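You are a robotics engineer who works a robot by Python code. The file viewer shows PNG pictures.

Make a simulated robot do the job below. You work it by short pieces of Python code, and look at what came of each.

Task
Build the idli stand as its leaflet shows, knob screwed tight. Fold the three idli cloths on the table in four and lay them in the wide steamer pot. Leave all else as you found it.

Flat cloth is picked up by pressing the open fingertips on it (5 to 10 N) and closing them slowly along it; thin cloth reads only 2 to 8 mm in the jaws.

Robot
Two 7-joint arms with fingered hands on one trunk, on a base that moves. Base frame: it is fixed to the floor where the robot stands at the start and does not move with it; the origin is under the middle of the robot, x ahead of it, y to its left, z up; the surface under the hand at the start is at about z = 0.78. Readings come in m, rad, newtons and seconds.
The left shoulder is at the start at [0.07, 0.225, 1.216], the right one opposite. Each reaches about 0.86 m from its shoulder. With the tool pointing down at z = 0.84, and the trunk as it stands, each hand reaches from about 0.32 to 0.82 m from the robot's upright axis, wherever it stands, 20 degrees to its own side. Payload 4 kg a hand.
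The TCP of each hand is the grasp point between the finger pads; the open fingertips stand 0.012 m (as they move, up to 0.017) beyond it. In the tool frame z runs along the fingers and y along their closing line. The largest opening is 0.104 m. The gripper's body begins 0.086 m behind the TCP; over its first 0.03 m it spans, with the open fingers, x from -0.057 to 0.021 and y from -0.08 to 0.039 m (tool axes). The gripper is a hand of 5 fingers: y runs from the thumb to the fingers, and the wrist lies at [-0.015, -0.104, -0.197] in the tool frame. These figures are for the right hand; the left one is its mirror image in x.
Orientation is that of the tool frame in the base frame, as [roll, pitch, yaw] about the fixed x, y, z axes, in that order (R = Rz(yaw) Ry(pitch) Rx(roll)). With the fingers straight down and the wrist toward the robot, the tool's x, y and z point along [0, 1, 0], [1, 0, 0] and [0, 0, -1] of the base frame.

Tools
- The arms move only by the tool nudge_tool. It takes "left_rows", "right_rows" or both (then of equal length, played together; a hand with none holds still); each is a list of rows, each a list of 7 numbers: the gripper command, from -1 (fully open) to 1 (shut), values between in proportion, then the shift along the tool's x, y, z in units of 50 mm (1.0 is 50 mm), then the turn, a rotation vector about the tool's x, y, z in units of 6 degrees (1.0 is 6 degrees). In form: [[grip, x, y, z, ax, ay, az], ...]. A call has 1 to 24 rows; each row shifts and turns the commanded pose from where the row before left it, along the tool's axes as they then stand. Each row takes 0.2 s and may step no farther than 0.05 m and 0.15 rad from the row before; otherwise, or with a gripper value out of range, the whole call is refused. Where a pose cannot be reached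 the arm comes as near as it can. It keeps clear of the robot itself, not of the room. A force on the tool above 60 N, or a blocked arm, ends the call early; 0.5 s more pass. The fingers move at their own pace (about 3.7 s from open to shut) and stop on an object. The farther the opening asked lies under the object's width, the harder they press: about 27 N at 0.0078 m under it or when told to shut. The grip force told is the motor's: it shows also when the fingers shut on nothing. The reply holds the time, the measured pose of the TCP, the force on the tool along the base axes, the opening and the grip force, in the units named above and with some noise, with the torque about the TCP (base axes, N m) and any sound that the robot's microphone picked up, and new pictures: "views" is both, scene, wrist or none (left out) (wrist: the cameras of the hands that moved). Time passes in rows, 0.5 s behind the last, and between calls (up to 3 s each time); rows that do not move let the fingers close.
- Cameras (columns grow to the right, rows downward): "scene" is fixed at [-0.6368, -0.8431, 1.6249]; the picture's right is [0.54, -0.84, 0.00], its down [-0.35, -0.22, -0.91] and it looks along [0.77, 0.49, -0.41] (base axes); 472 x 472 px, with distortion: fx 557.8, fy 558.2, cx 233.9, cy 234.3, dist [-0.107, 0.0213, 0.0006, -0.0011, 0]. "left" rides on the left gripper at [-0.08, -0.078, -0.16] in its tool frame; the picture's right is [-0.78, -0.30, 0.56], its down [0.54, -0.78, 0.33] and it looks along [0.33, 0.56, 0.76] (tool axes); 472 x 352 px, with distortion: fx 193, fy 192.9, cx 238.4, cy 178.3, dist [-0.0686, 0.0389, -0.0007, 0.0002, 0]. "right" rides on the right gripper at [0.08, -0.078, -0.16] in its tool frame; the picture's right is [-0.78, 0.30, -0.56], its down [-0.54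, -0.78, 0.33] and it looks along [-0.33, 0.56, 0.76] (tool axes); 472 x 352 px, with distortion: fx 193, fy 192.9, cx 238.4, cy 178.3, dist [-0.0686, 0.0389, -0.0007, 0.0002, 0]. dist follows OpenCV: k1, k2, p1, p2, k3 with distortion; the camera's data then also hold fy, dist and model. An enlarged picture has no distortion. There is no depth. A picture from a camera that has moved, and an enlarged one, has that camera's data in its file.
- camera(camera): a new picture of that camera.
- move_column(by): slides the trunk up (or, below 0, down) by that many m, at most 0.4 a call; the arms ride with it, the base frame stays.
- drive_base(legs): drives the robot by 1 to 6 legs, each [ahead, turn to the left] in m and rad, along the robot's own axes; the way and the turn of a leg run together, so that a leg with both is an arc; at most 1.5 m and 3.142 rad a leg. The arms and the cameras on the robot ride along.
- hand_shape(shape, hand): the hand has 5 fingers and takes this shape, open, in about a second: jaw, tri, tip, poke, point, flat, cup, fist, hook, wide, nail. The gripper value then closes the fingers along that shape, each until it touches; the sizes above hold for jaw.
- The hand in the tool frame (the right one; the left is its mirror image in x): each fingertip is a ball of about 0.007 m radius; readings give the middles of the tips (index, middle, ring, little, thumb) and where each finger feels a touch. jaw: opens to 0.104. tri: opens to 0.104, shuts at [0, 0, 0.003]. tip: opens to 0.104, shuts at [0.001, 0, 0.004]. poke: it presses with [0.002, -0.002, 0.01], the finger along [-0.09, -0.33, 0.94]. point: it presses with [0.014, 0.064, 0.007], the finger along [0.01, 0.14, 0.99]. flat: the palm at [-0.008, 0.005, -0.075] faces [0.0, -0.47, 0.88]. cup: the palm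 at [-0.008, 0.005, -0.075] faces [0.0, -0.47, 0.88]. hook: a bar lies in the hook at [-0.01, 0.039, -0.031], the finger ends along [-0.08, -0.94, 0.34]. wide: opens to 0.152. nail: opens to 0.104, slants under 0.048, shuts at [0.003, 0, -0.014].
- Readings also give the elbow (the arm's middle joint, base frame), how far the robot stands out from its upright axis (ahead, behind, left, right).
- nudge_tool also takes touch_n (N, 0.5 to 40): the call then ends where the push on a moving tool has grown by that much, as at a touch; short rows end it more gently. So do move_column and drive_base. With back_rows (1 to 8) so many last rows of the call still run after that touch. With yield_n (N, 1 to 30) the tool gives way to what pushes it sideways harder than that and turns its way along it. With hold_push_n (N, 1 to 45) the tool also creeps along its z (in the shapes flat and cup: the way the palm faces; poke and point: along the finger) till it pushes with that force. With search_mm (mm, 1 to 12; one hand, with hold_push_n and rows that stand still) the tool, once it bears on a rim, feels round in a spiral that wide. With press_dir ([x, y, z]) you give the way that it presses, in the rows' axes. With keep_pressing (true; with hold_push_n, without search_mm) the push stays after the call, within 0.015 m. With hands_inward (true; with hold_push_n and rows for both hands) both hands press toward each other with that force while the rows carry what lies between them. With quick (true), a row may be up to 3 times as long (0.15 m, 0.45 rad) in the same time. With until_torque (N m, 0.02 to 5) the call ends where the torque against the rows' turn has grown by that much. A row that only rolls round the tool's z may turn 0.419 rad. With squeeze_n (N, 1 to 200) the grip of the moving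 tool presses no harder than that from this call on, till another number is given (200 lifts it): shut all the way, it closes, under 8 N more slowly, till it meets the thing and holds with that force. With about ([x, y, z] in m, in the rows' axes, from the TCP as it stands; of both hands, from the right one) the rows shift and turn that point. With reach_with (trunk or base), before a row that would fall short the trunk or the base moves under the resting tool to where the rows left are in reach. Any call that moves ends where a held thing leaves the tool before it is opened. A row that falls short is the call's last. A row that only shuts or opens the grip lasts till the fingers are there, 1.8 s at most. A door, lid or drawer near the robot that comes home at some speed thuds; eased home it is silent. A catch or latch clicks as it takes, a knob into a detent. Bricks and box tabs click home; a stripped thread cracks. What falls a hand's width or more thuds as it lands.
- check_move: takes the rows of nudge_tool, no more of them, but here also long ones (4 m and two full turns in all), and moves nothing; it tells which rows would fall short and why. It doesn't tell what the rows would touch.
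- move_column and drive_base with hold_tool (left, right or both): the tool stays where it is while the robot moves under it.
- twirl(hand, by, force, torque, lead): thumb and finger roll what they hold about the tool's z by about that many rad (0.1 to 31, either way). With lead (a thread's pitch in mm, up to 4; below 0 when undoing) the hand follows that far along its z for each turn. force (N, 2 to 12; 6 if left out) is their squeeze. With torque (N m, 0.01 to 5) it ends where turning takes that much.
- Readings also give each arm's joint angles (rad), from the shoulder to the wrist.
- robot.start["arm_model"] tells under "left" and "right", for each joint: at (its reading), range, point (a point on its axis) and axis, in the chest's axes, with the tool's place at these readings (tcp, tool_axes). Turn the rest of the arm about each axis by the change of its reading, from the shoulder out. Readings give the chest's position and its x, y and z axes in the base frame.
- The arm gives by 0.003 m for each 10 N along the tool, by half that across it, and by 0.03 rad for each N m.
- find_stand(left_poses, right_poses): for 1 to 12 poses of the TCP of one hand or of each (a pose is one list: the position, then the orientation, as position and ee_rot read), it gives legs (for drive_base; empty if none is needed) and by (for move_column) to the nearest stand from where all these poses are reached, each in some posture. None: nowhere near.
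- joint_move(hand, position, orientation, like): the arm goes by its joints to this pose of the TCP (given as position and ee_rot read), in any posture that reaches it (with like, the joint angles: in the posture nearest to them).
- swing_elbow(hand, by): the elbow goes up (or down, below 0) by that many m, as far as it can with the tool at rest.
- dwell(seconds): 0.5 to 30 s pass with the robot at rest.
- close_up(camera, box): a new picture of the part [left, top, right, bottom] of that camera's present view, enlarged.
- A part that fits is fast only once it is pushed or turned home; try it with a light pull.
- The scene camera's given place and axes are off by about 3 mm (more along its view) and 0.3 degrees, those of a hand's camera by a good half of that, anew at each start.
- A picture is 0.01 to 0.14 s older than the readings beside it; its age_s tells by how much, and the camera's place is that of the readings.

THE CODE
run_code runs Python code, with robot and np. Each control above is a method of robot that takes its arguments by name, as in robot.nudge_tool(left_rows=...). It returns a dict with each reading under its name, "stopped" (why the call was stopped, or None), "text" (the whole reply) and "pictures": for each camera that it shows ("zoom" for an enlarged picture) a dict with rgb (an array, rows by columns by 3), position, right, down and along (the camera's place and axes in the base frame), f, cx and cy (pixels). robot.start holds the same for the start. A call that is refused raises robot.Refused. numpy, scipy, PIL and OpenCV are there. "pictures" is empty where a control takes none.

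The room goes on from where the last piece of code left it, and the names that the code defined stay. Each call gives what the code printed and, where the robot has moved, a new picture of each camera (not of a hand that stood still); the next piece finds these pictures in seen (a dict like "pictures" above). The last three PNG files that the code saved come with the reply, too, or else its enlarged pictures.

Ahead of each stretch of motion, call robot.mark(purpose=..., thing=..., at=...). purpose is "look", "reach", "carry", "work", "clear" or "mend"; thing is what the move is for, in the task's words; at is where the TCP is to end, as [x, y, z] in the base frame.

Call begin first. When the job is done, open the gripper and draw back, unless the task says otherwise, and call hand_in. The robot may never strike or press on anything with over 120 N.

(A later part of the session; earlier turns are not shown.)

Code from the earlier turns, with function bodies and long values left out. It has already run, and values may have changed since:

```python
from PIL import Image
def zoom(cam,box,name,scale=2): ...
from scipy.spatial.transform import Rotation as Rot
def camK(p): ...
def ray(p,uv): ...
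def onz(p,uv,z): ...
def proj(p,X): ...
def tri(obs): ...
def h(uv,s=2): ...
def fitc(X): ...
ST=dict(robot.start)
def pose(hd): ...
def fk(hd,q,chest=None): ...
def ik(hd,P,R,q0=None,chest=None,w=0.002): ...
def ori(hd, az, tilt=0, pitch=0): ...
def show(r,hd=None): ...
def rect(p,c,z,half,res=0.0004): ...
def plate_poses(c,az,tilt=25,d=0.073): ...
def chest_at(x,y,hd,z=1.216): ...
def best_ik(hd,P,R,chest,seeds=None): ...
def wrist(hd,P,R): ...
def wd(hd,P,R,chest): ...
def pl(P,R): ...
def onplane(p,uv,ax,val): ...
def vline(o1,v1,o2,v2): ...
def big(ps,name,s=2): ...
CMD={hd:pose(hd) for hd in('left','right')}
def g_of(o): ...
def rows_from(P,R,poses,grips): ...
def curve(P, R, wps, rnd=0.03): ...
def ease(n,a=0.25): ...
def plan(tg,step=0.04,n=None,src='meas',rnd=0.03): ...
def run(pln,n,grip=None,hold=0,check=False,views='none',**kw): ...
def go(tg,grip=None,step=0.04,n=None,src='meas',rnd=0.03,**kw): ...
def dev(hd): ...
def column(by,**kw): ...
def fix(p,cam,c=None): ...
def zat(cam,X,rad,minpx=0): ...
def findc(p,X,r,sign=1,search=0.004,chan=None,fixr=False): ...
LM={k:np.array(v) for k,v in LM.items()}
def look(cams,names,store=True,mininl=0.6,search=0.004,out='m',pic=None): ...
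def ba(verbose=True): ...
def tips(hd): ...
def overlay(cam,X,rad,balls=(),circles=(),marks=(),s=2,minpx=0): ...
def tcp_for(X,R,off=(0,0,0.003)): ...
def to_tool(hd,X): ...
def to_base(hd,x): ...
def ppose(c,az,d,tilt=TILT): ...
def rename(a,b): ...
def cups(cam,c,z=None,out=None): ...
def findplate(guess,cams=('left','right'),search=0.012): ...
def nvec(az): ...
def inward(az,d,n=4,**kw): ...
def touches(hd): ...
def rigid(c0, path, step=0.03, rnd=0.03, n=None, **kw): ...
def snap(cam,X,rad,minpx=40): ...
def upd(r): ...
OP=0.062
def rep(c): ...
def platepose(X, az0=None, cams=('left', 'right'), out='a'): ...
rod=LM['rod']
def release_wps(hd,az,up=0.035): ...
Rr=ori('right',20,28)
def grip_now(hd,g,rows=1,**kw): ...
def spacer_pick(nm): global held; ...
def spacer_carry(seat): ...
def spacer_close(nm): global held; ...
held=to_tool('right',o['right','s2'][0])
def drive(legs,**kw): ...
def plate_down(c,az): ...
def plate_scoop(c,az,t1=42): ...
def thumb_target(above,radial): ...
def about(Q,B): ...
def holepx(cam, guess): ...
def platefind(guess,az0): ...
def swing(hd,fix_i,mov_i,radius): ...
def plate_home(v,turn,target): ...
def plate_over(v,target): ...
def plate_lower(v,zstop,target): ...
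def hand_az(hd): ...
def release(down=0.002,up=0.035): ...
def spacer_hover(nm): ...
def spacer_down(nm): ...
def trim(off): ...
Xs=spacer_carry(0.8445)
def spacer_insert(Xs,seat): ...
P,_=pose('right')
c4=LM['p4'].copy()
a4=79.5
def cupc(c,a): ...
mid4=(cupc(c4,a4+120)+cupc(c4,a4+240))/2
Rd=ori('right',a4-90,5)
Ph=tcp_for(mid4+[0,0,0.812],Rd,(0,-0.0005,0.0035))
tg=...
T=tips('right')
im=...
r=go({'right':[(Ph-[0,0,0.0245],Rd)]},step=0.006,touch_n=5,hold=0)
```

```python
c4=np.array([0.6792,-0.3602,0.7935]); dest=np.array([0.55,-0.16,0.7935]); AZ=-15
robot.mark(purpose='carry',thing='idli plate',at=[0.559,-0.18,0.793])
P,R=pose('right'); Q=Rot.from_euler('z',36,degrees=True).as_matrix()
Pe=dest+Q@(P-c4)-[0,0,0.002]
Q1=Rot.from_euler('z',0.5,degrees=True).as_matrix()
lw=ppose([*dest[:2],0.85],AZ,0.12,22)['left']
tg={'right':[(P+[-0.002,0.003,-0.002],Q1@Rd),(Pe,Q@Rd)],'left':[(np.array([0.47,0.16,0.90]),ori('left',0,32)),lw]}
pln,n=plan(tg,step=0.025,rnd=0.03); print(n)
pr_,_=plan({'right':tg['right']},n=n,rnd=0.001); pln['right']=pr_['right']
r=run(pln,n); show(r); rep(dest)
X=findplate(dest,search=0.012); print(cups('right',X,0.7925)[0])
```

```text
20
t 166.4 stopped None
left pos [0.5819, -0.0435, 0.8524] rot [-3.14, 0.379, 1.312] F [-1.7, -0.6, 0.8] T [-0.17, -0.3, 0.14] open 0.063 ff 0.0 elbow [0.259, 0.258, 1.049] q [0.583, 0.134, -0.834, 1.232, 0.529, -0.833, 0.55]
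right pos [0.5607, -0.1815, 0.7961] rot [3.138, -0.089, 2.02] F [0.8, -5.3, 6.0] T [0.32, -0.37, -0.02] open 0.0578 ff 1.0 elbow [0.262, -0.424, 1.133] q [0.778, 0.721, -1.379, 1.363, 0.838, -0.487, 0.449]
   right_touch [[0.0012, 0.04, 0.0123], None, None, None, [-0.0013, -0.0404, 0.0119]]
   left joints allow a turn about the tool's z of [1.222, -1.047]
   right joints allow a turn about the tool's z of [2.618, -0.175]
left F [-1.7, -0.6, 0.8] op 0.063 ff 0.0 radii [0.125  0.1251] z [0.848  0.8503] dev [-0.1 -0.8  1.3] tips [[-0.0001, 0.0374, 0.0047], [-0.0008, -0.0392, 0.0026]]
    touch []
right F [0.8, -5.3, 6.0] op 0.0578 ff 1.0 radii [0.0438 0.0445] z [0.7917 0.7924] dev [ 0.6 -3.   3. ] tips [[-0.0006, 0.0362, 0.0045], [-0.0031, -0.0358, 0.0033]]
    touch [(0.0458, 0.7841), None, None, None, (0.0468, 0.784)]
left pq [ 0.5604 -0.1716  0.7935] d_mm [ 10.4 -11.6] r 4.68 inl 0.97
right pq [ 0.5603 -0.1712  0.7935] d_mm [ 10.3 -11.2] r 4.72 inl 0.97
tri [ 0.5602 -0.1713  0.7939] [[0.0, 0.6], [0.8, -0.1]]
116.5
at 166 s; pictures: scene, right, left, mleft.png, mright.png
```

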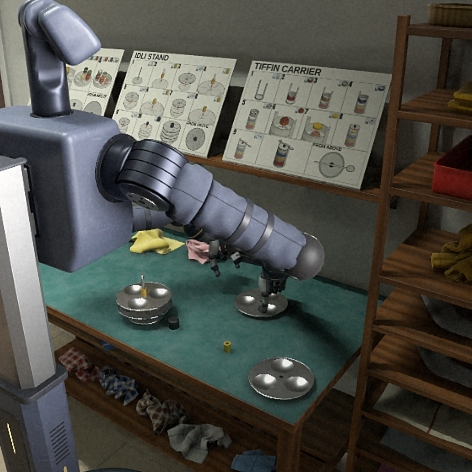

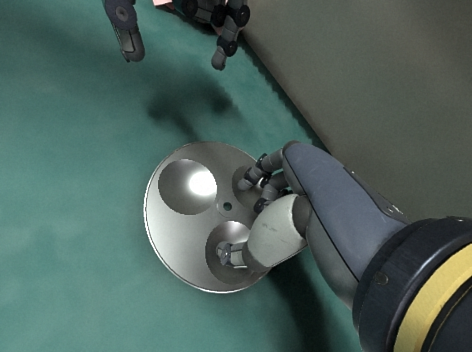

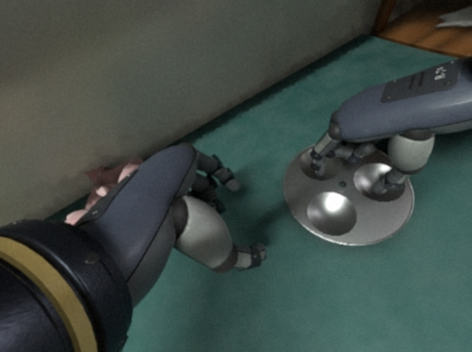

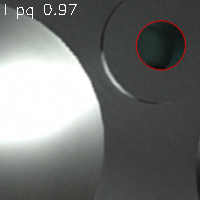

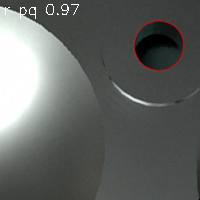

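```python
c=X.copy(); c[2]=0.7935
robot.mark(purpose='reach',thing='idli plate',at=[float(c[0]),float(c[1]),0.79])
P,R=pose('right'); a=ppose([*c[:2],0.815],AZ,0.081,16)
r=go({'right':[(P+[0,0,0.022],R),a['right']],'left':[a['left']]},grip={'left':g_of(OP),'right':g_of(OP)},step=0.02,rnd=0.012)
c=findplate(c,search=0.005); c[2]=0.7935
ZT=0.7872
b=ppose([*c[:2],ZT],AZ,0.078,15)
r=go({hd:[b[hd]] for hd in b},step=0.012); rep(c)
X=findplate(c,search=0.004)
def scoop_plan(c,az):
    s=lambda d,t,z=ZT: ppose([*c[:2],z],az,d,t)
    w=[s(0.073,15),s(0.069,15),s(0.0665,15),s(0.0662,17),s(0.066,22),s(0.0657,28),s(0.0653,34),s(0.065,40,ZT+0.0005),s(0.0645,44,ZT+0.002)]
    # keep the offsets between commanded and told poses as they stand
    return {hd:(*CMD[hd],[x[hd] for x in w]) for hd in CMD},len(w)
pln,n=scoop_plan(c,AZ); run(pln,n,check=True)
```

```text
left pq [ 0.5578 -0.1683  0.7935] d_mm [-2.4  3. ] r 4.69 inl 1.00
right pq [ 0.5578 -0.1682  0.7935] d_mm [-2.4  3.1] r 4.71 inl 1.00
tri [ 0.5577 -0.1682  0.7938] [[0.0, 0.1], [0.0, -0.1]]
left F [-0.6, 0.3, 2.0] op 0.063 ff 0.0 radii [0.0863 0.0869] z [0.7875 0.7901] dev [-0.3 -0.8  3.4] tips [[-0.0001, 0.0374, 0.0047], [-0.0008, -0.0392, 0.0026]]
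    touch [(0.0911, 0.78), None, None, None, None]
right F [-0.7, -1.0, 4.3] op 0.0624 ff 0.0 radii [0.0873 0.0879] z [0.7881 0.7901] dev [-1.1 -0.9  0.8] tips [[-0.0002, 0.038, 0.0045], [0.0004, -0.0395, 0.0026]]
    touch [None, None, None, None, (0.092, 0.7806)]
left pq [ 0.5577 -0.1683  0.7935] d_mm [ 0.  -0.1] r 4.70 inl 0.96
right pq [ 0.5579 -0.1681  0.7935] d_mm [0.2 0.1] r 4.71 inl 1.00
tri [ 0.5576 -0.1681  0.7939] [[-0.1, -0.2], [-0.1, 0.2]]
every row is in reach
left fingertips at the last pose, as now bent (base frame): [[0.611, -0.117, 0.791], [0.581, -0.066, 0.822], [0.583, -0.048, 0.816], [0.585, -0.035, 0.813], [0.537, -0.096, 0.791]]
right fingertips at the last pose, as now bent (base frame): [[0.578, -0.24, 0.788], [0.527, -0.271, 0.819], [0.519, -0.286, 0.814], [0.515, -0.298, 0.811], [0.503, -0.221, 0.789]]
at 171 s; pictures: scene, right, left, mleft.png, mright.png
```

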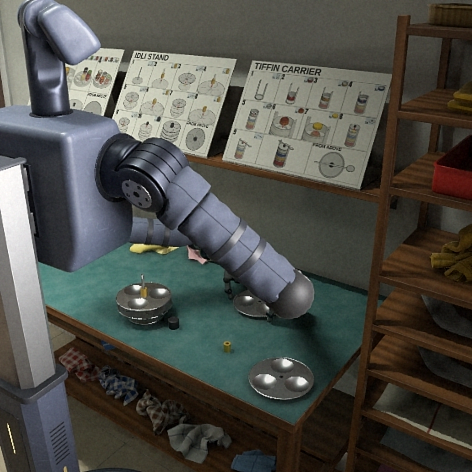

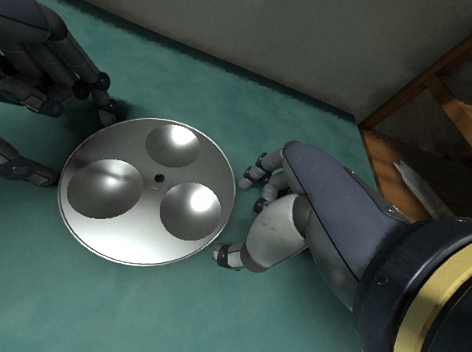

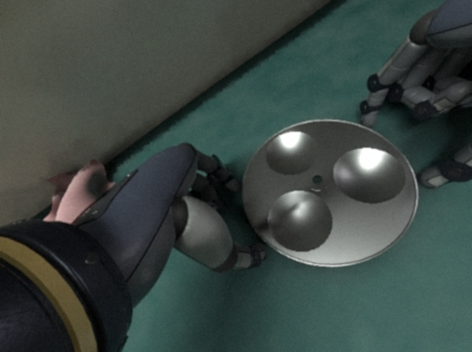

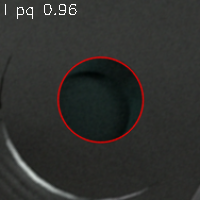

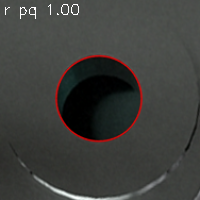

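```python
for hd in b: CMD[hd]=b[hd]
DZ={'left':0.0003,'right':0.0013}
def sp(d,t,dz=0):
    return {hd:(p[0]+[0,0,DZ[hd]+dz],p[1]) for hd,p in ppose([*c[:2],ZT],AZ,d,t).items()}
def seq(w,**kw): return run({hd:(*CMD[hd],[x[hd] for x in w]) for hd in CMD},len(w),**kw)
r=seq([sp(0.075,15),sp(0.071,15),sp(0.068,15),sp(0.0665,15)]); rep(c)
v=platepose(c,116.5)
```

```text
left F [1.7, 5.4, 2.4] op 0.0644 ff 9.8 radii [0.0799 0.0814] z [0.7873 0.7893] dev [0.7 2.8 1.6] tips [[0.0016, 0.0369, 0.0047], [0.0021, -0.0392, 0.0031]]
    touch [(0.0763, 0.7864), None, None, None, (0.078, 0.7859)]
right F [-1.9, -2.9, 1.1] op 0.0607 ff 4.0 radii [0.0778 0.0789] z [0.7886 0.7894] dev [-1.  -1.4  0.6] tips [[-0.0001, 0.0375, 0.004], [-0.0007, -0.0387, 0.003]]
    touch [(0.0729, 0.7912), None, None, None, (0.0769, 0.7855)]
plate [ 0.5584 -0.1672  0.7934] tilt x,y deg [-0.3 -0.3] cups az 114.7 inl 0.93 356
at 173 s; pictures: scene, right, left, a.png
```

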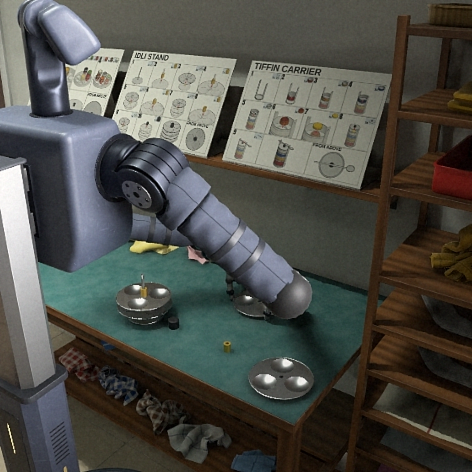

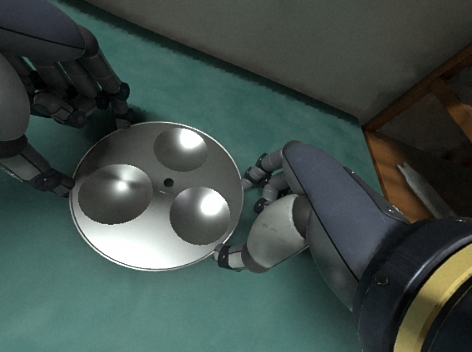

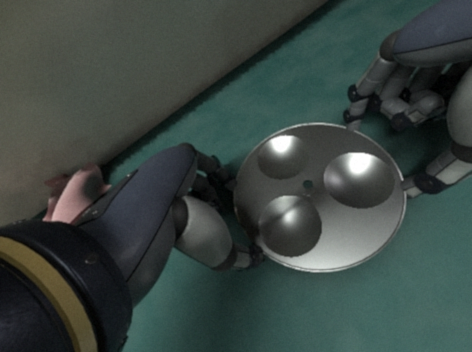

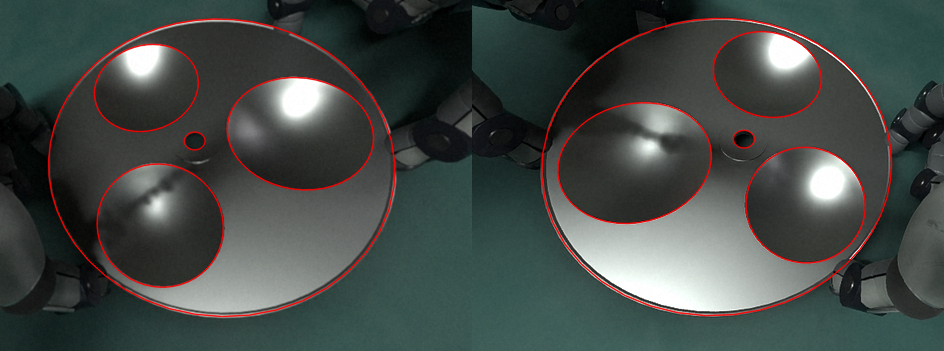

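```python
r=seq([sp(0.0663,18),sp(0.066,23),sp(0.0657,29),sp(0.0653,35),sp(0.065,40,0.0005),sp(0.0645,43,0.0015)]); print(r['stopped']); rep(c)
v=platefind([c[0],c[1],0.800],115)
```

```text
None
left F [-1.5, -0.1, 1.7] op 0.0571 ff 0.7 radii [0.0737 0.0761] z [0.7882 0.7894] dev [0.3 1.3 0.2] tips [[-0.0007, 0.0361, 0.0053], [0.0001, -0.0379, 0.0034]]
    touch [(0.0759, 0.7841), None, None, None, (0.0746, 0.7897)]
right F [0.5, -1.2, -0.5] op 0.0601 ff 0.9 radii [0.0745 0.0758] z [0.789  0.7899] dev [-0.9 -0.1 -0.5] tips [[-0.0001, 0.0375, 0.004], [-0.0001, -0.0385, 0.003]]
    touch [(0.0731, 0.7976), None, None, None, (0.0709, 0.7944)]
hole [ 0.5618 -0.1666  0.8017] [[0.0, 0.2], [0.0, -0.2]] [np.float64(0.9583333333333334), np.float64(0.9444444444444444)]
plate [ 0.562  -0.1666  0.8018] tilt x,y deg [ 1.1 -3.2] cups az 113.7 inl 0.81 359
at 174 s; pictures: scene, right, left, m.png, a.png
```

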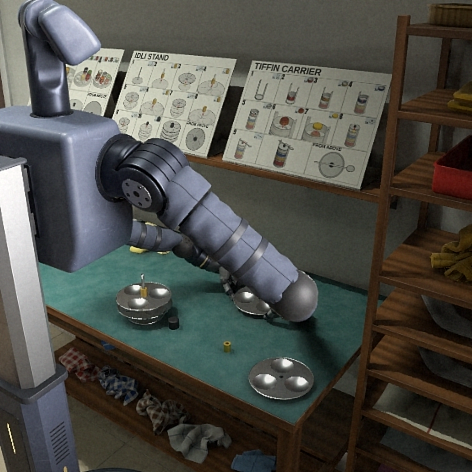

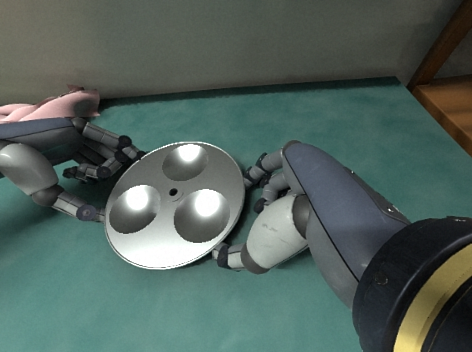

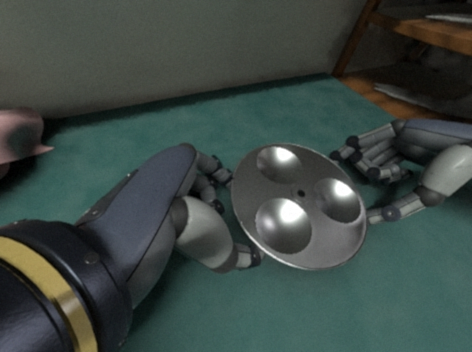

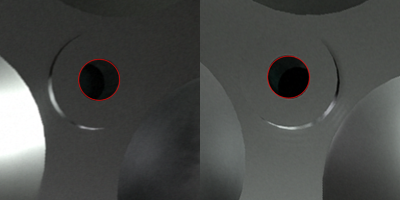

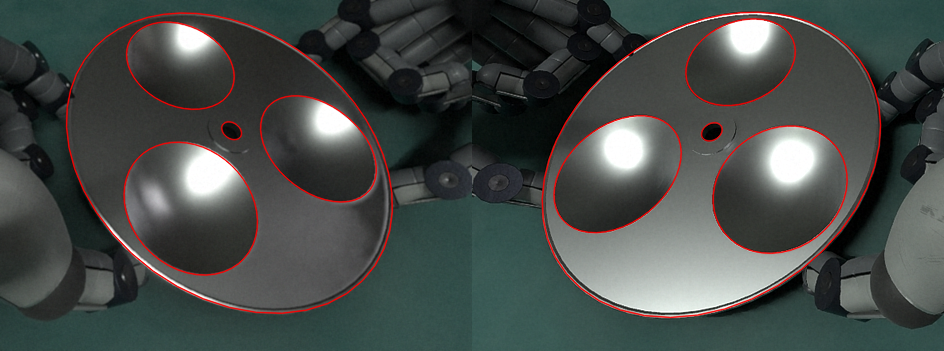

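```python
robot.mark(purpose='carry',thing='idli plate',at=[*map(float,LM['rod'][:2]),0.87])
r=seq([sp(0.0635,43,0.004),sp(0.0625,42,0.012),sp(0.0625,42,0.024),sp(0.0625,42,0.034)]); print(r['stopped']); rep(c)
v=platefind([v[0],v[1],0.838],114)
assert np.abs(v[3:5]).max()<0.09
def plate_carry(v,target):
    rod=LM['rod']; c0=v[:3].copy(); dy=(target-np.degrees(v[5])+60)%120-60; print('turn by',dy)
    Qm=Rot.from_euler('z',dy,degrees=True).as_matrix()@Rot.from_rotvec([-v[3]*.3,-v[4]*.3,0]).as_matrix()
    path=[(c0+[-0.02,0.03,0.075],dy*0.15),(np.array([0.43,0.02,0.948]),dy*0.8),(np.array([rod[0]+0.01,rod[1],0.945]),Qm),(np.array([rod[0],rod[1],0.928]),Qm)]
    r=rigid(c0,path,step=0.025,rnd=0.04); print(r['stopped']); rep(rod)
    v=platefind([rod[0],rod[1],0.928],target); print('off mm',(v[:2]-rod[:2])*1000); return v
im,_=overlay('scene',[*rod[:2],0.89],0.03,circles=[(LM['rod'],0.003)],minpx=50,s=1); Image.fromarray(im).save('b.png')
v=plate_carry(v,19.5)
```

```text
None
left F [-2.2, 0.3, -0.1] op 0.0558 ff 0.4 radii [0.0717 0.0733] z [0.8203 0.8207] dev [-0.7  0.9 -0. ] tips [[0.0005, 0.0348, 0.0043], [0.0016, -0.0343, 0.0034]]
    touch [None, None, None, None, (0.0737, 0.8324)]
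right F [0.2, -1.4, -1.5] op 0.0601 ff 0.4 radii [0.0724 0.0736] z [0.8222 0.8217] dev [-0.9  0.4  0.1] tips [[-0.0001, 0.0375, 0.004], [-0.0011, -0.0377, 0.0037]]
    touch [(0.0736, 0.8336), None, None, None, (0.0726, 0.8315)]
hole [ 0.5591 -0.168   0.8369] [[0.2, 0.8], [0.2, -0.8]] [np.float64(0.8333333333333334), np.float64(0.8194444444444444)]
plate [ 0.5594 -0.168   0.837 ] tilt x,y deg [-0.  -1.1] cups az 114.6 inl 0.76 356
turn by 24.85300406130328
None
left F [-0.8, -1.3, 0.8] op 0.0611 ff 0.2 radii [0.0722 0.0741] z [0.9139 0.915 ] dev [0.6 0.9 1.9] tips [[0.0, 0.0369, 0.0038], [-0.0003, -0.039, 0.0031]]
    touch [(0.0741, 0.9263), None, None, None, (0.0734, 0.925)]
right F [0.2, -1.2, -0.1] op 0.0604 ff 0.1 radii [0.0729 0.0755] z [0.9139 0.9147] dev [-0.2 -0.1  1. ] tips [[-0.0002, 0.0378, 0.004], [-0.0009, -0.0382, 0.0028]]
    touch [(0.0748, 0.9255), None, None, None, (0.0729, 0.9243)]
hole [0.3431 0.0738 0.9288] [[-0.0, -0.0], [-0.0, 0.0]] [np.float64(0.7777777777777778), np.float64(1.0)]
plate [0.3433 0.074  0.9287] tilt x,y deg [ 0.4 -1.1] cups az 18.9 inl 0.79 345
off mm [1.1122 0.401 ]
at 180 s; pictures: scene, right, left, b.png, m.png, a.png
```

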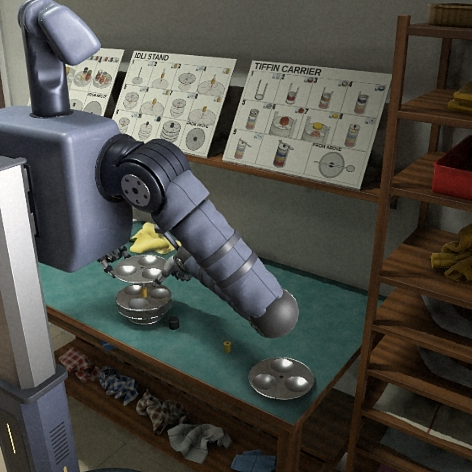

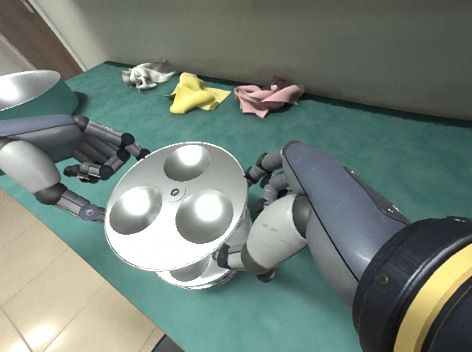

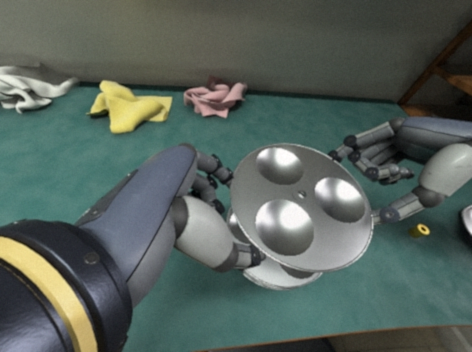

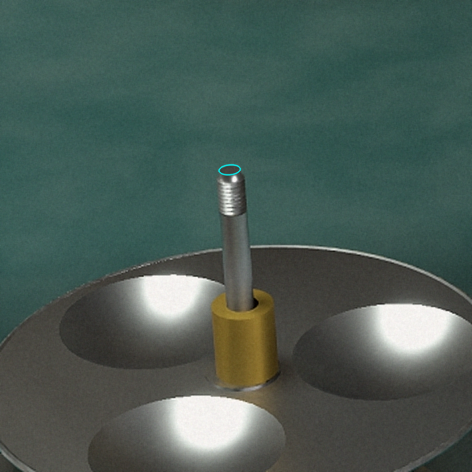

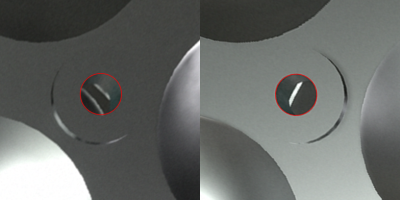

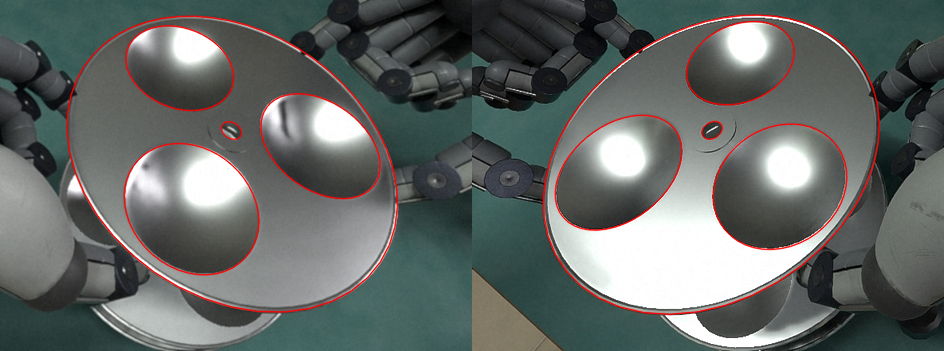

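```python
v=plate_lower(v,0.872,19.5)
assert abs(v[2]-0.872)<0.002
r=release(0.0015)
robot.mark(purpose='reach',thing='spacer',at=[*map(float,LM['s3'][:2]),0.797])
PARK=(np.array([0.325,0.21,0.91]),ori('left',8,42))
r=go({'right':[(np.array([0.345,-0.13,0.885]),ori('right',16,32)),(spacer_hover('s3'),Rr)],'left':[PARK]},grip={'right':g_of(0.034)},step=0.03); show(r)
v=platepose([rod[0],rod[1],0.8705],19,cams=('left','right'))
off=spacer_down('s3')
```

```text
None
plate [0.3424 0.0735 0.9039] tilt x,y deg [ 0.1 -1.1] cups az 18.9 inl 0.74 339
None
left F [-0.3, 0.6, 0.6] op 0.0611 ff 0.2 radii [0.0715 0.0745] z [0.8571 0.8582] dev [0.7 0.9 1.7] tips [[0.0, 0.0369, 0.0038], [-0.0003, -0.039, 0.0031]]
    touch [None, None, None, None, (0.0733, 0.8668)]
right F [0.4, -0.5, -1.1] op 0.0604 ff 0.4 radii [0.0725 0.0766] z [0.8571 0.8579] dev [-0.4 -0.3  0.8] tips [[-0.0002, 0.0378, 0.004], [-0.0009, -0.0382, 0.0028]]
    touch [(0.0743, 0.8697), None, None, None, None]
plate [0.3422 0.0734 0.8721] tilt x,y deg [ 0.4 -0.9] cups az 18.9 inl 0.77 334
STOPPED stopped in row 3 (left hand): the held thing left the tool; the commanded pose is now the measured one
t 186.1 stopped None
left pos [0.3251, 0.2103, 0.9105] rot [-3.139, 0.737, 1.715] F [-0.7, -1.4, 0.3] T [-0.14, -0.19, -0.09] open 0.0627 ff 0.1 elbow [-0.008, 0.52, 1.186] q [-0.627, 1.126, -0.281, 2.22, 0.075, -0.269, 1.627]
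right pos [0.3289, -0.2104, 0.8321] rot [-3.136, -0.49, 1.917] F [-0.5, -0.1, -0.1] T [0.29, 0.35, -0.04] open 0.0356 ff 0.1 elbow [0.122, -0.53, 1.202] q [0.333, 1.251, -1.318, 1.957, 0.461, -0.127, 1.059]
   left joints allow a turn about the tool's z of [5.411, -2.269]
   right joints allow a turn about the tool's z of [2.618, -5.236]
plate [0.3423 0.0731 0.8702] tilt x,y deg [-0.3 -0. ] cups az 18.6 inl 0.71 317
right s3 [ 0.3283 -0.2074  0.8023] d_mm [-0.   0.2] r 4.58 inl 1.00
err [0.0005 0.001  0.0001]
right s3 [ 0.3282 -0.2071  0.8023] d_mm [-0.   0.5] r 4.61 inl 1.00
lateral offset of tips [-0.0002 -0.001 ]
at 187 s; pictures: scene, right, left, a.png, m.png
```

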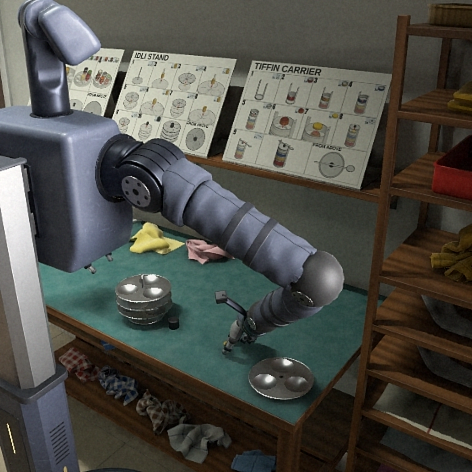

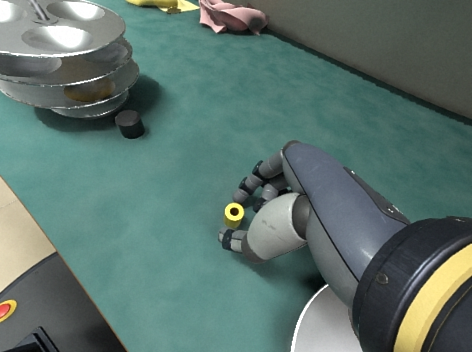

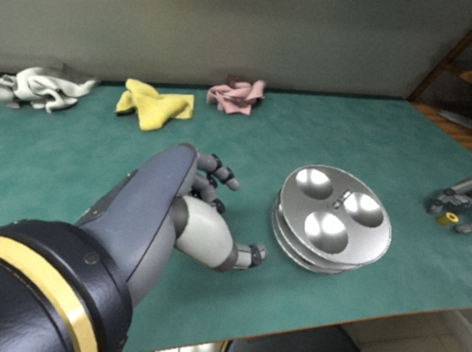

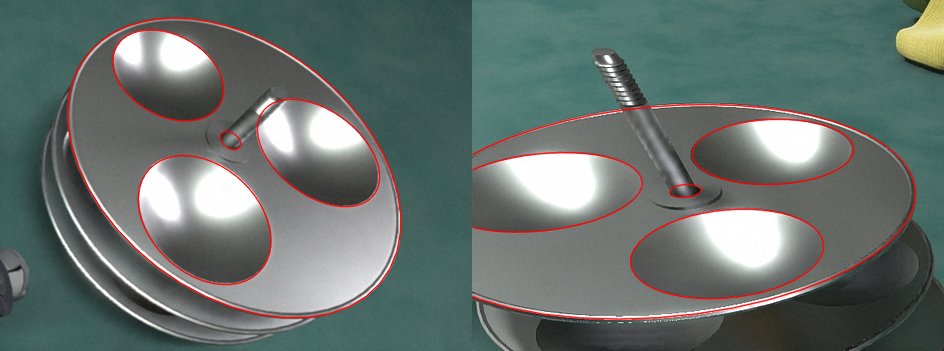

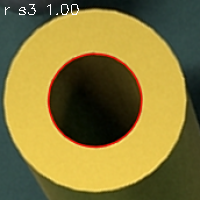

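```python
trim(off); spacer_close('s3'); Xs=spacer_carry(0.8703)
```

```text
None open 0.0092 ff 4.8 [[0.001, 0.0067, 0.0052], None, None, None, [-0.0007, -0.009, 0.0036]] [[0.0014, 0.0116, 0.0055], [0.0003, -0.0149, 0.0027]]
right s3 [ 0.3283 -0.2069  0.8023] d_mm [0.  0.7] r 4.61 inl 1.00
held [ 0.0047 -0.0009 -0.0038]
None err [-0.0001 -0.0001 -0.0005]
right sh [0.3419 0.0735 0.9359] d_mm [-0.3 -0. ] r 4.61 inl 1.00
left sh [0.3419 0.0728 0.9359] d_mm [-0.3 -0.8] r 4.55 inl 1.00
top [0.3416 0.0734 0.9364] [[-0.2, 0.4], [-0.1, -0.3]] rod [0.3422 0.0736 0.9104]
at 193 s; pictures: scene, right, m.png, a.png
```

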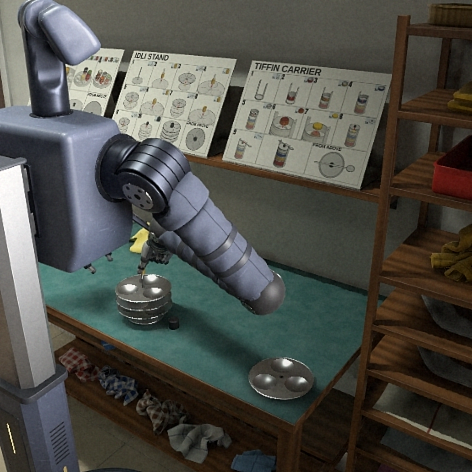

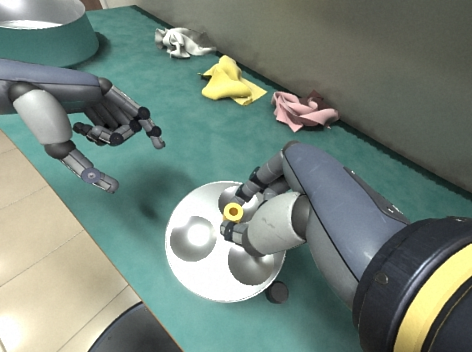

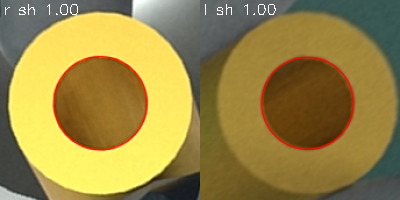

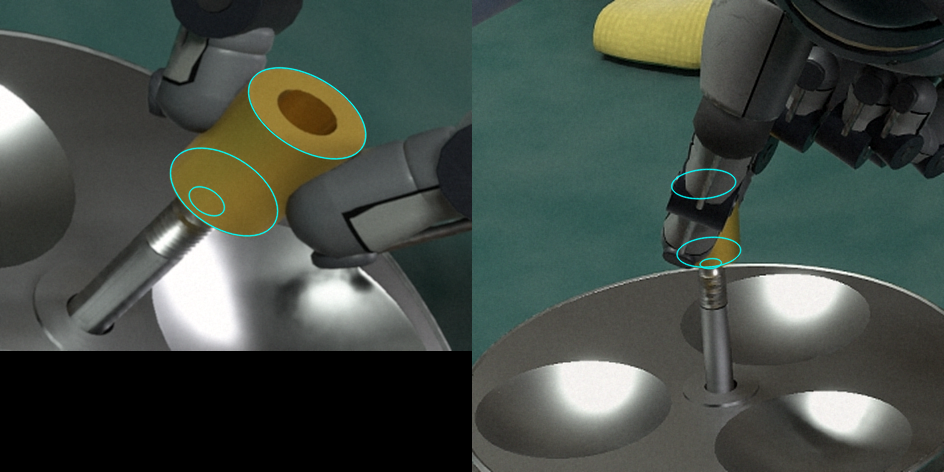

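```python
r=spacer_insert(Xs,0.8703)
assert not r['stopped']
P,_=pose('right')
robot.mark(purpose='clear',thing='spacer',at=list(map(float,P+[0.01,-0.03,0.05])))
grip_now('right',g_of(0.036))
robot.mark(purpose='reach',thing='idli plate',at=[*map(float,LM['p3'][:2]),0.79])
f=ppose([0.48,-0.058,0.94],0,0.082,18)
tg={'right':[(P+[0.008,-0.022,0.035],Rr),(P+[0.04,-0.07,0.06],Rr),f['right']],'left':[(np.array([0.43,0.15,0.95]),ori('left',4,28)),f['left']]}
r=go(tg,grip={'right':g_of(OP),'left':g_of(OP)},step=0.035,rnd=0.04); show(r)
im,_=overlay('scene',[*rod[:2],0.86],0.1,circles=[(LM['rod'],0.003)],minpx=50,s=1); Image.fromarray(im).save('b.png')
r=drive([[0,float(np.radians(-45.5))]]); show(r)
X=findplate(LM['p3'],search=0.008)
```

```text
t 195.1 stopped None
right pos [0.3446, 0.0716, 0.8878] rot [3.138, -0.491, 1.922] F [1.3, 1.8, -1.4] T [0.16, 0.15, 0.1] open 0.0089 ff 5.3 elbow [0.202, -0.364, 1.046] q [0.421, 0.503, -1.286, 2.033, 0.162, -0.946, 1.271]
   right_touch [[0.0007, 0.0074, 0.0055], None, None, None, [0.0003, -0.0106, 0.0032]]
   right joints allow a turn about the tool's z of [1.396, -4.014]
top [0.3429 0.0735 0.8934]
t 199.5 stopped None
left pos [0.4799, 0.0247, 0.9434] rot [3.14, 0.311, 1.572] F [-2.0, 1.4, 1.0] T [-0.3, -0.13, -0.08] open 0.0627 ff 0.1 elbow [0.218, 0.357, 1.053] q [0.487, 0.449, -0.948, 1.986, 0.243, -1.3, 1.166]
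right pos [0.4809, -0.1419, 0.9438] rot [-3.14, -0.312, 1.572] F [-0.2, -0.9, -1.9] T [0.34, -0.01, -0.03] open 0.0604 ff 0.0 elbow [0.205, -0.475, 1.146] q [0.599, 0.923, -1.068, 2.084, 0.468, -1.005, 1.285]
   left joints allow a turn about the tool's z of [4.014, -1.047]
   right joints allow a turn about the tool's z of [1.92, -0.698]
base [0.0001, -0.0018, -0.769] None
t 202.0 stopped None
left pos [0.3573, -0.3207, 0.9436] rot [3.14, 0.314, 0.781] F [0.5, -0.6, -0.2] T [-0.27, 0.16, 0.04] open 0.0627 ff 0.0 elbow [0.406, 0.1, 1.053] q [0.487, 0.45, -0.948, 1.986, 0.25, -1.295, 1.159]
right pos [0.2414, -0.4389, 0.943] rot [-3.138, -0.312, 0.79] F [0.0, -0.3, -2.0] T [0.2, -0.28, 0.07] open 0.0604 ff 0.0 elbow [-0.19, -0.481, 1.145] q [0.597, 0.923, -1.068, 2.084, 0.466, -1.004, 1.285]
left pq [ 0.2957 -0.3788  0.7935] d_mm [0.1 0.1] r 4.63 inl 1.00
right pq [ 0.2955 -0.3794  0.7935] d_mm [-0.1 -0.5] r 4.69 inl 1.00
tri [ 0.2959 -0.3794  0.7917] [[-0.2, -0.4], [-0.2, 0.4]]
at 202 s; pictures: scene, right, left, b.png, mleft.png, mright.png
```

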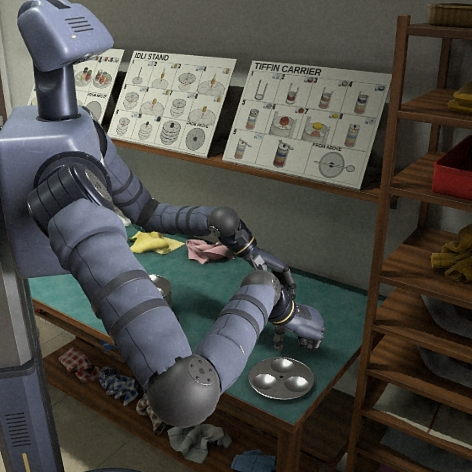

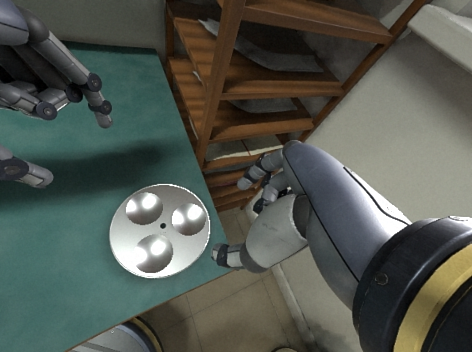

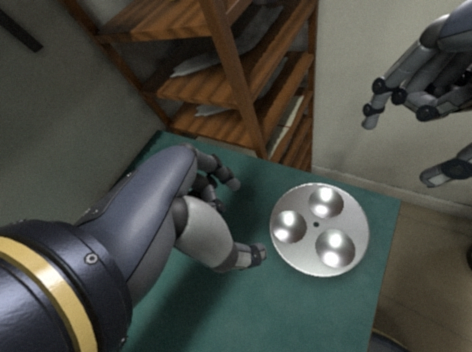

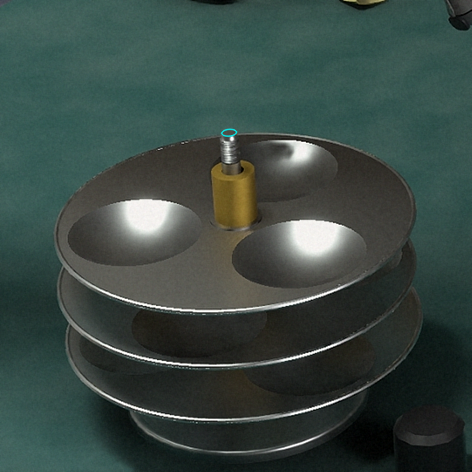

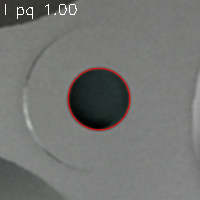

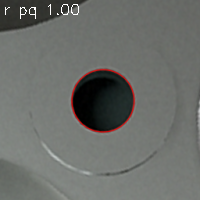

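```python
c=np.array([0.2956,-0.3791,0.7935]); AZ=-45
a=ppose([*c[:2],0.815],AZ,0.080,16)
r=go({hd:[a[hd]] for hd in a},step=0.03); show(r)
X=findplate(c,search=0.005); assert np.linalg.norm(X[:2]-c[:2])<0.002
ZT=0.7880
b=ppose([*c[:2],ZT],AZ,0.078,15)
r=go({hd:[b[hd]] for hd in b},step=0.012); rep(c)
for hd in b: print(hd,pose(hd)[0]-b[hd][0]); CMD[hd]=b[hd]
```

```text
t 203.8 stopped None
left pos [0.3525, -0.3215, 0.8181] rot [3.14, 0.278, 0.785] F [-2.2, -0.8, 0.3] T [-0.08, -0.27, 0.15] open 0.0627 ff 0.0 elbow [0.371, 0.1071, 1.03] q [0.368, 0.389, -1.03, 1.674, 0.059, -0.991, 1.197]
right pos [0.2384, -0.4365, 0.8182] rot [3.14, -0.281, 0.789] F [-0.6, 0.0, -0.1] T [0.03, 0.0, 0.0] open 0.0604 ff 0.0 elbow [-0.179, -0.446, 1.097] q [0.435, 0.785, -1.133, 1.784, 0.204, -0.778, 1.325]
   left joints allow a turn about the tool's z of [0.873, -1.222]
   right joints allow a turn about the tool's z of [2.443, -5.76]
left pq [ 0.2956 -0.3789  0.7935] d_mm [0.  0.2] r 4.67 inl 1.00
right pq [ 0.2957 -0.3795  0.7935] d_mm [ 0.1 -0.4] r 4.71 inl 1.00
tri [ 0.2959 -0.3794  0.7926] [[-0.6, -1.1], [-0.6, 1.1]]
left F [-2.1, -0.6, 1.7] op 0.063 ff 0.1 radii [0.0877 0.0865] z [0.7887 0.7894] dev [-0.3  0.3  0.6] tips [[0.0002, 0.0387, 0.0034], [-0.0003, -0.039, 0.0031]]
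    touch [None, None, None, None, (0.0905, 0.7812)]
right F [-1.5, -1.2, 2.6] op 0.0607 ff 0.1 radii [0.0865 0.0865] z [0.7889 0.7894] dev [-0.3  0.2  0.8] tips [[0.0003, 0.0372, 0.0035], [0.0007, -0.0392, 0.0033]]
    touch [(0.0908, 0.7809), None, None, None, (0.0908, 0.781)]
left [ 0.0004 -0.0004  0.0008]
right [-0.0001 -0.0001  0.0009]
at 205 s; pictures: scene, right, left, mleft.png, mright.png
```

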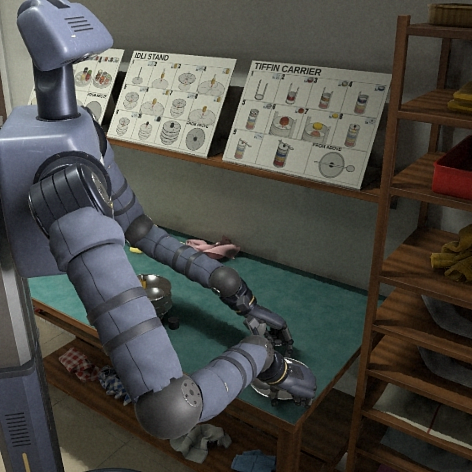

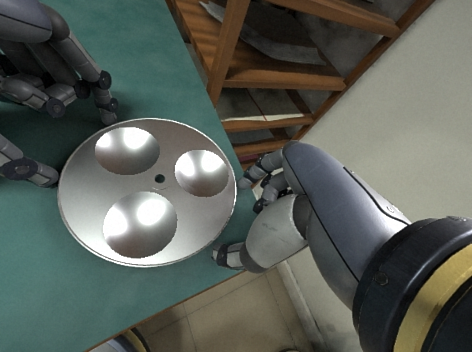

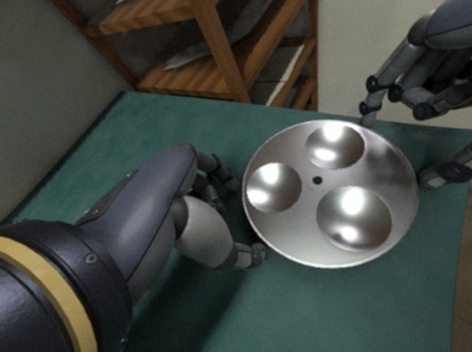

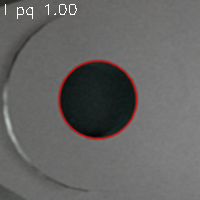

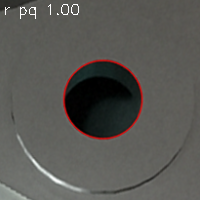

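```python
DZ={'left':0.0,'right':0.0003}
r=seq([sp(0.075,15),sp(0.071,15),sp(0.068,15),sp(0.0665,15),sp(0.0663,18),sp(0.066,23),sp(0.0657,29),sp(0.0653,35),sp(0.065,40,0.0003),sp(0.0645,43,0.001)]); print(r['stopped'],r['left_elbow']); rep(c)
v=platefind([c[0],c[1],0.801],25)
```

```text
None [0.37, 0.137, 1.031]
left F [-0.1, -1.1, 0.8] op 0.0627 ff 0.0 radii [0.0761 0.0722] z [0.789  0.7906] dev [ 0.7 -0.4 -0.1] tips [[0.0002, 0.0387, 0.0034], [-0.0029, -0.0375, 0.0037]]
    touch [None, None, None, None, (0.0671, 0.796)]
right F [-0.7, -1.6, -2.1] op 0.068 ff 0.1 radii [0.0765 0.0758] z [0.7885 0.7907] dev [ 0.2 -0.3  0.3] tips [[0.0, 0.0418, 0.005], [0.0002, -0.0396, 0.0023]]
    touch [(0.0801, 0.8011), None, None, None, None]
hole [ 0.297  -0.3849  0.8023] [[-0.1, -0.2], [-0.1, 0.2]] [np.float64(1.0), np.float64(1.0)]
plate [ 0.2973 -0.3849  0.8023] tilt x,y deg [-2.1  0.9] cups az 27.6 inl 0.81 356
at 207 s; pictures: scene, right, left, m.png, a.png
```

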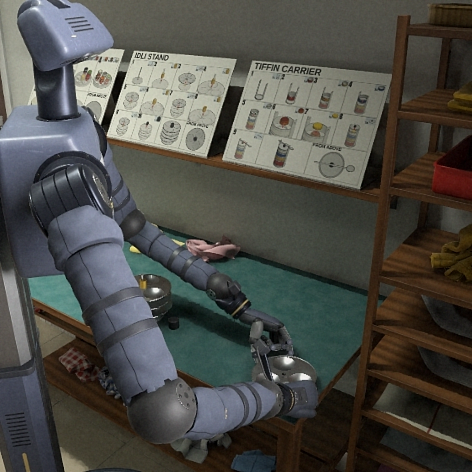

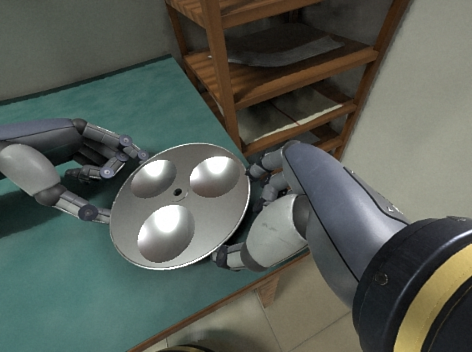

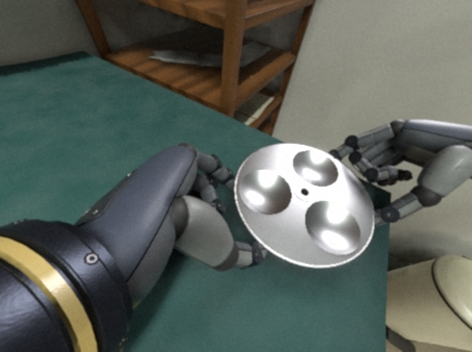

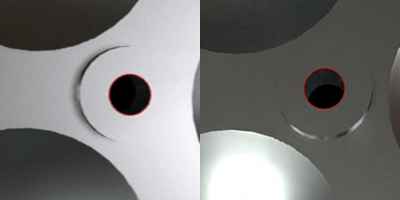

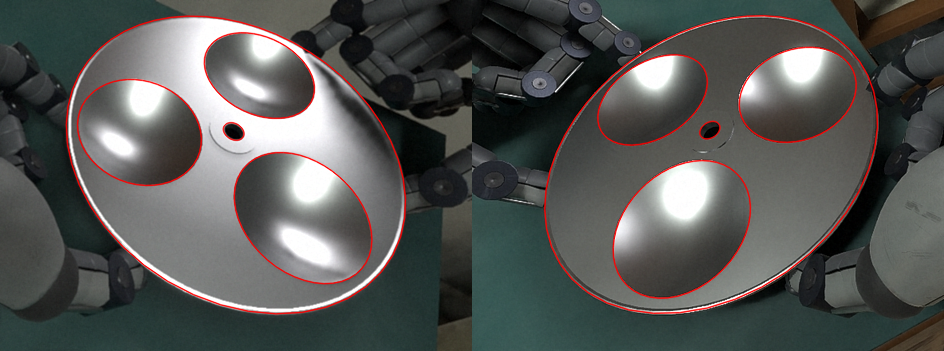

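```python
robot.mark(purpose='carry',thing='idli plate',at=[*map(float,LM['rod'][:2]),0.895])
r=seq([sp(0.063,43,0.003),sp(0.062,42,0.011),sp(0.062,42,0.023),sp(0.062,42,0.034)]); print(r['stopped']); rep(c)
v=platefind([v[0],v[1],0.839],27)
assert np.abs(v[3:5]).max()<0.09
def plate_home(v,turn,zc=0.96):
    c0=v[:3].copy(); c1=np.r_[c0[:2],zc]
    r=rigid(c0,[(c1,0)],step=0.028); assert not r['stopped']
    x=to_tool('left',c1); h0=ST['robot x, y, heading'][2]
    r=drive([[0,float(np.radians(turn))]]); dh=np.degrees(r['robot x, y, heading'][2]-h0)
    return platefind(to_base('left',x),np.degrees(v[5])+dh)
v=plate_home(v,45)
im,_=overlay('scene',[*rod[:2],0.86],0.1,circles=[(LM['rod'],0.003)],minpx=50,s=1); Image.fromarray(im).save('b.png')
```

```text
None
left F [-0.2, 0.6, -0.7] op 0.0637 ff 0.0 radii [0.0742 0.0729] z [0.8225 0.8236] dev [ 0.7 -0.3  0.7] tips [[0.0002, 0.0387, 0.0034], [-0.0006, -0.0393, 0.003]]
    touch [(0.0742, 0.8323), None, None, None, None]
right F [-0.9, -1.1, -1.4] op 0.0601 ff 0.0 radii [0.0737 0.0736] z [0.8225 0.8235] dev [ 0.1 -0.6  0.7] tips [[-0.0004, 0.0378, 0.0037], [-0.0004, -0.0389, 0.0026]]
    touch [(0.0768, 0.8362), None, None, None, (0.0741, 0.835)]
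hole [ 0.2967 -0.3822  0.8368] [[-0.2, -0.7], [-0.2, 0.7]] [np.float64(1.0), np.float64(0.9444444444444444)]
plate [ 0.2969 -0.3822  0.8369] tilt x,y deg [-1.8  0.6] cups az 27.6 inl 0.88 357
base [-0.0019, 0.0018, 0.011] None
hole [ 0.4768 -0.0628  0.9603] [[0.3, 1.0], [0.3, -1.0]] [np.float64(0.8055555555555556), np.float64(0.9583333333333334)]
plate [ 0.4771 -0.0628  0.9604] tilt x,y deg [-0.7  1.9] cups az 73.9 inl 0.74 344
at 213 s; pictures: scene, right, left, m.png, a.png, b.png
```

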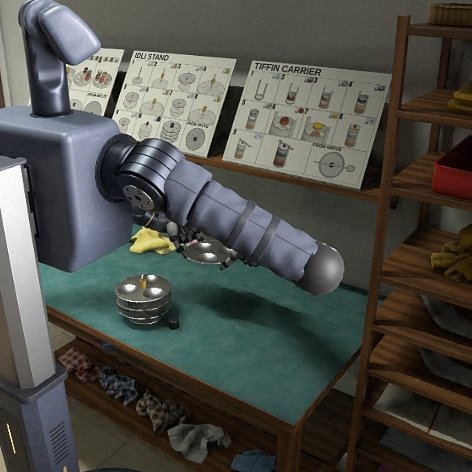

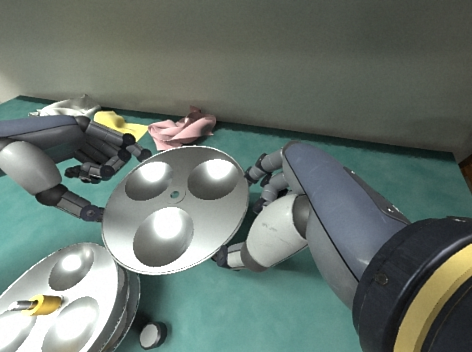

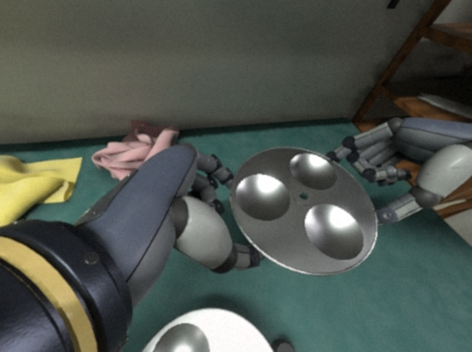

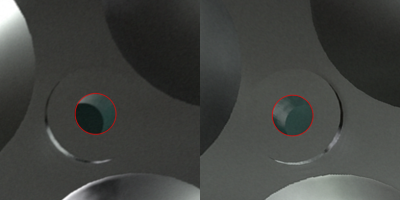

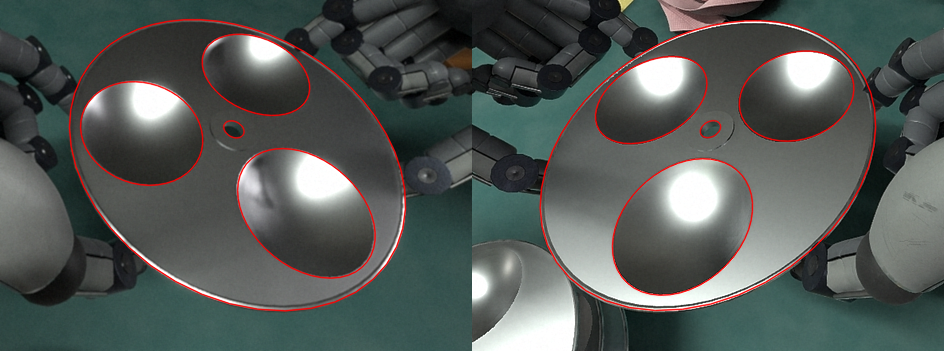

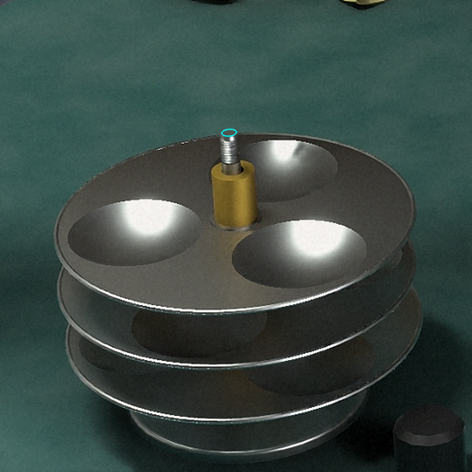

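```python
v2=v.copy(); v2[3:5]*=0.5
v=plate_over(v2,78.8)
assert np.linalg.norm(v[:2]-rod[:2])<0.003
v=plate_lower(v,0.898,78.8)
big([zat('left',[rod[0],rod[1],0.902],0.02,50),zat('right',[rod[0],rod[1],0.902],0.02,50)],'b',1)
```

```text
turn by 4.884495247474945
None
left F [0.5, -1.0, -0.3] op 0.0597 ff 0.3 radii [0.0738 0.0736] z [0.9134 0.9128] dev [-0.6  0.2  0.7] tips [[0.0004, 0.0386, 0.0042], [0.0013, -0.0378, 0.0032]]
    touch [(0.0728, 0.9242), None, None, None, (0.0746, 0.9258)]
right F [-1.8, -0.3, -0.1] op 0.0627 ff 0.0 radii [0.0728 0.0732] z [0.9122 0.9123] dev [-0.2 -0.   0.1] tips [[-0.0004, 0.0391, 0.0043], [-0.0004, -0.0389, 0.0027]]
    touch [(0.0727, 0.924), None, None, None, None]
hole [0.3413 0.074  0.9282] [[0.0, 0.0], [0.0, -0.0]] [np.float64(0.9861111111111112), np.float64(1.0)]
plate [0.3414 0.0741 0.9283] tilt x,y deg [0.1 0.8] cups az 78.2 inl 0.79 357
off mm [-0.8325  0.539 ]
None
plate [0.3426 0.0739 0.9037] tilt x,y deg [0.1 0.9] cups az 78.2 inl 0.78 330
None
left F [-0.7, -1.5, -1.1] op 0.0597 ff 0.4 radii [0.0738 0.0728] z [0.8833 0.8827] dev [-0.5  0.4  0.7] tips [[0.0004, 0.0386, 0.0042], [0.0013, -0.0378, 0.0032]]
    touch [(0.0745, 0.8934), None, None, None, None]
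right F [-0.6, -0.7, -1.1] op 0.0617 ff 0.1 radii [0.0733 0.0731] z [0.8822 0.8824] dev [-0.2  0.5 -0.3] tips [[-0.0004, 0.0385, 0.0038], [-0.0005, -0.0385, 0.002]]
    touch [(0.0744, 0.8933), None, None, None, (0.0742, 0.8935)]
plate [0.3426 0.0736 0.8982] tilt x,y deg [0.1 1.1] cups az 78.2 inl 0.69 340
at 218 s; pictures: scene, right, left, m.png, a.png, b.png
```

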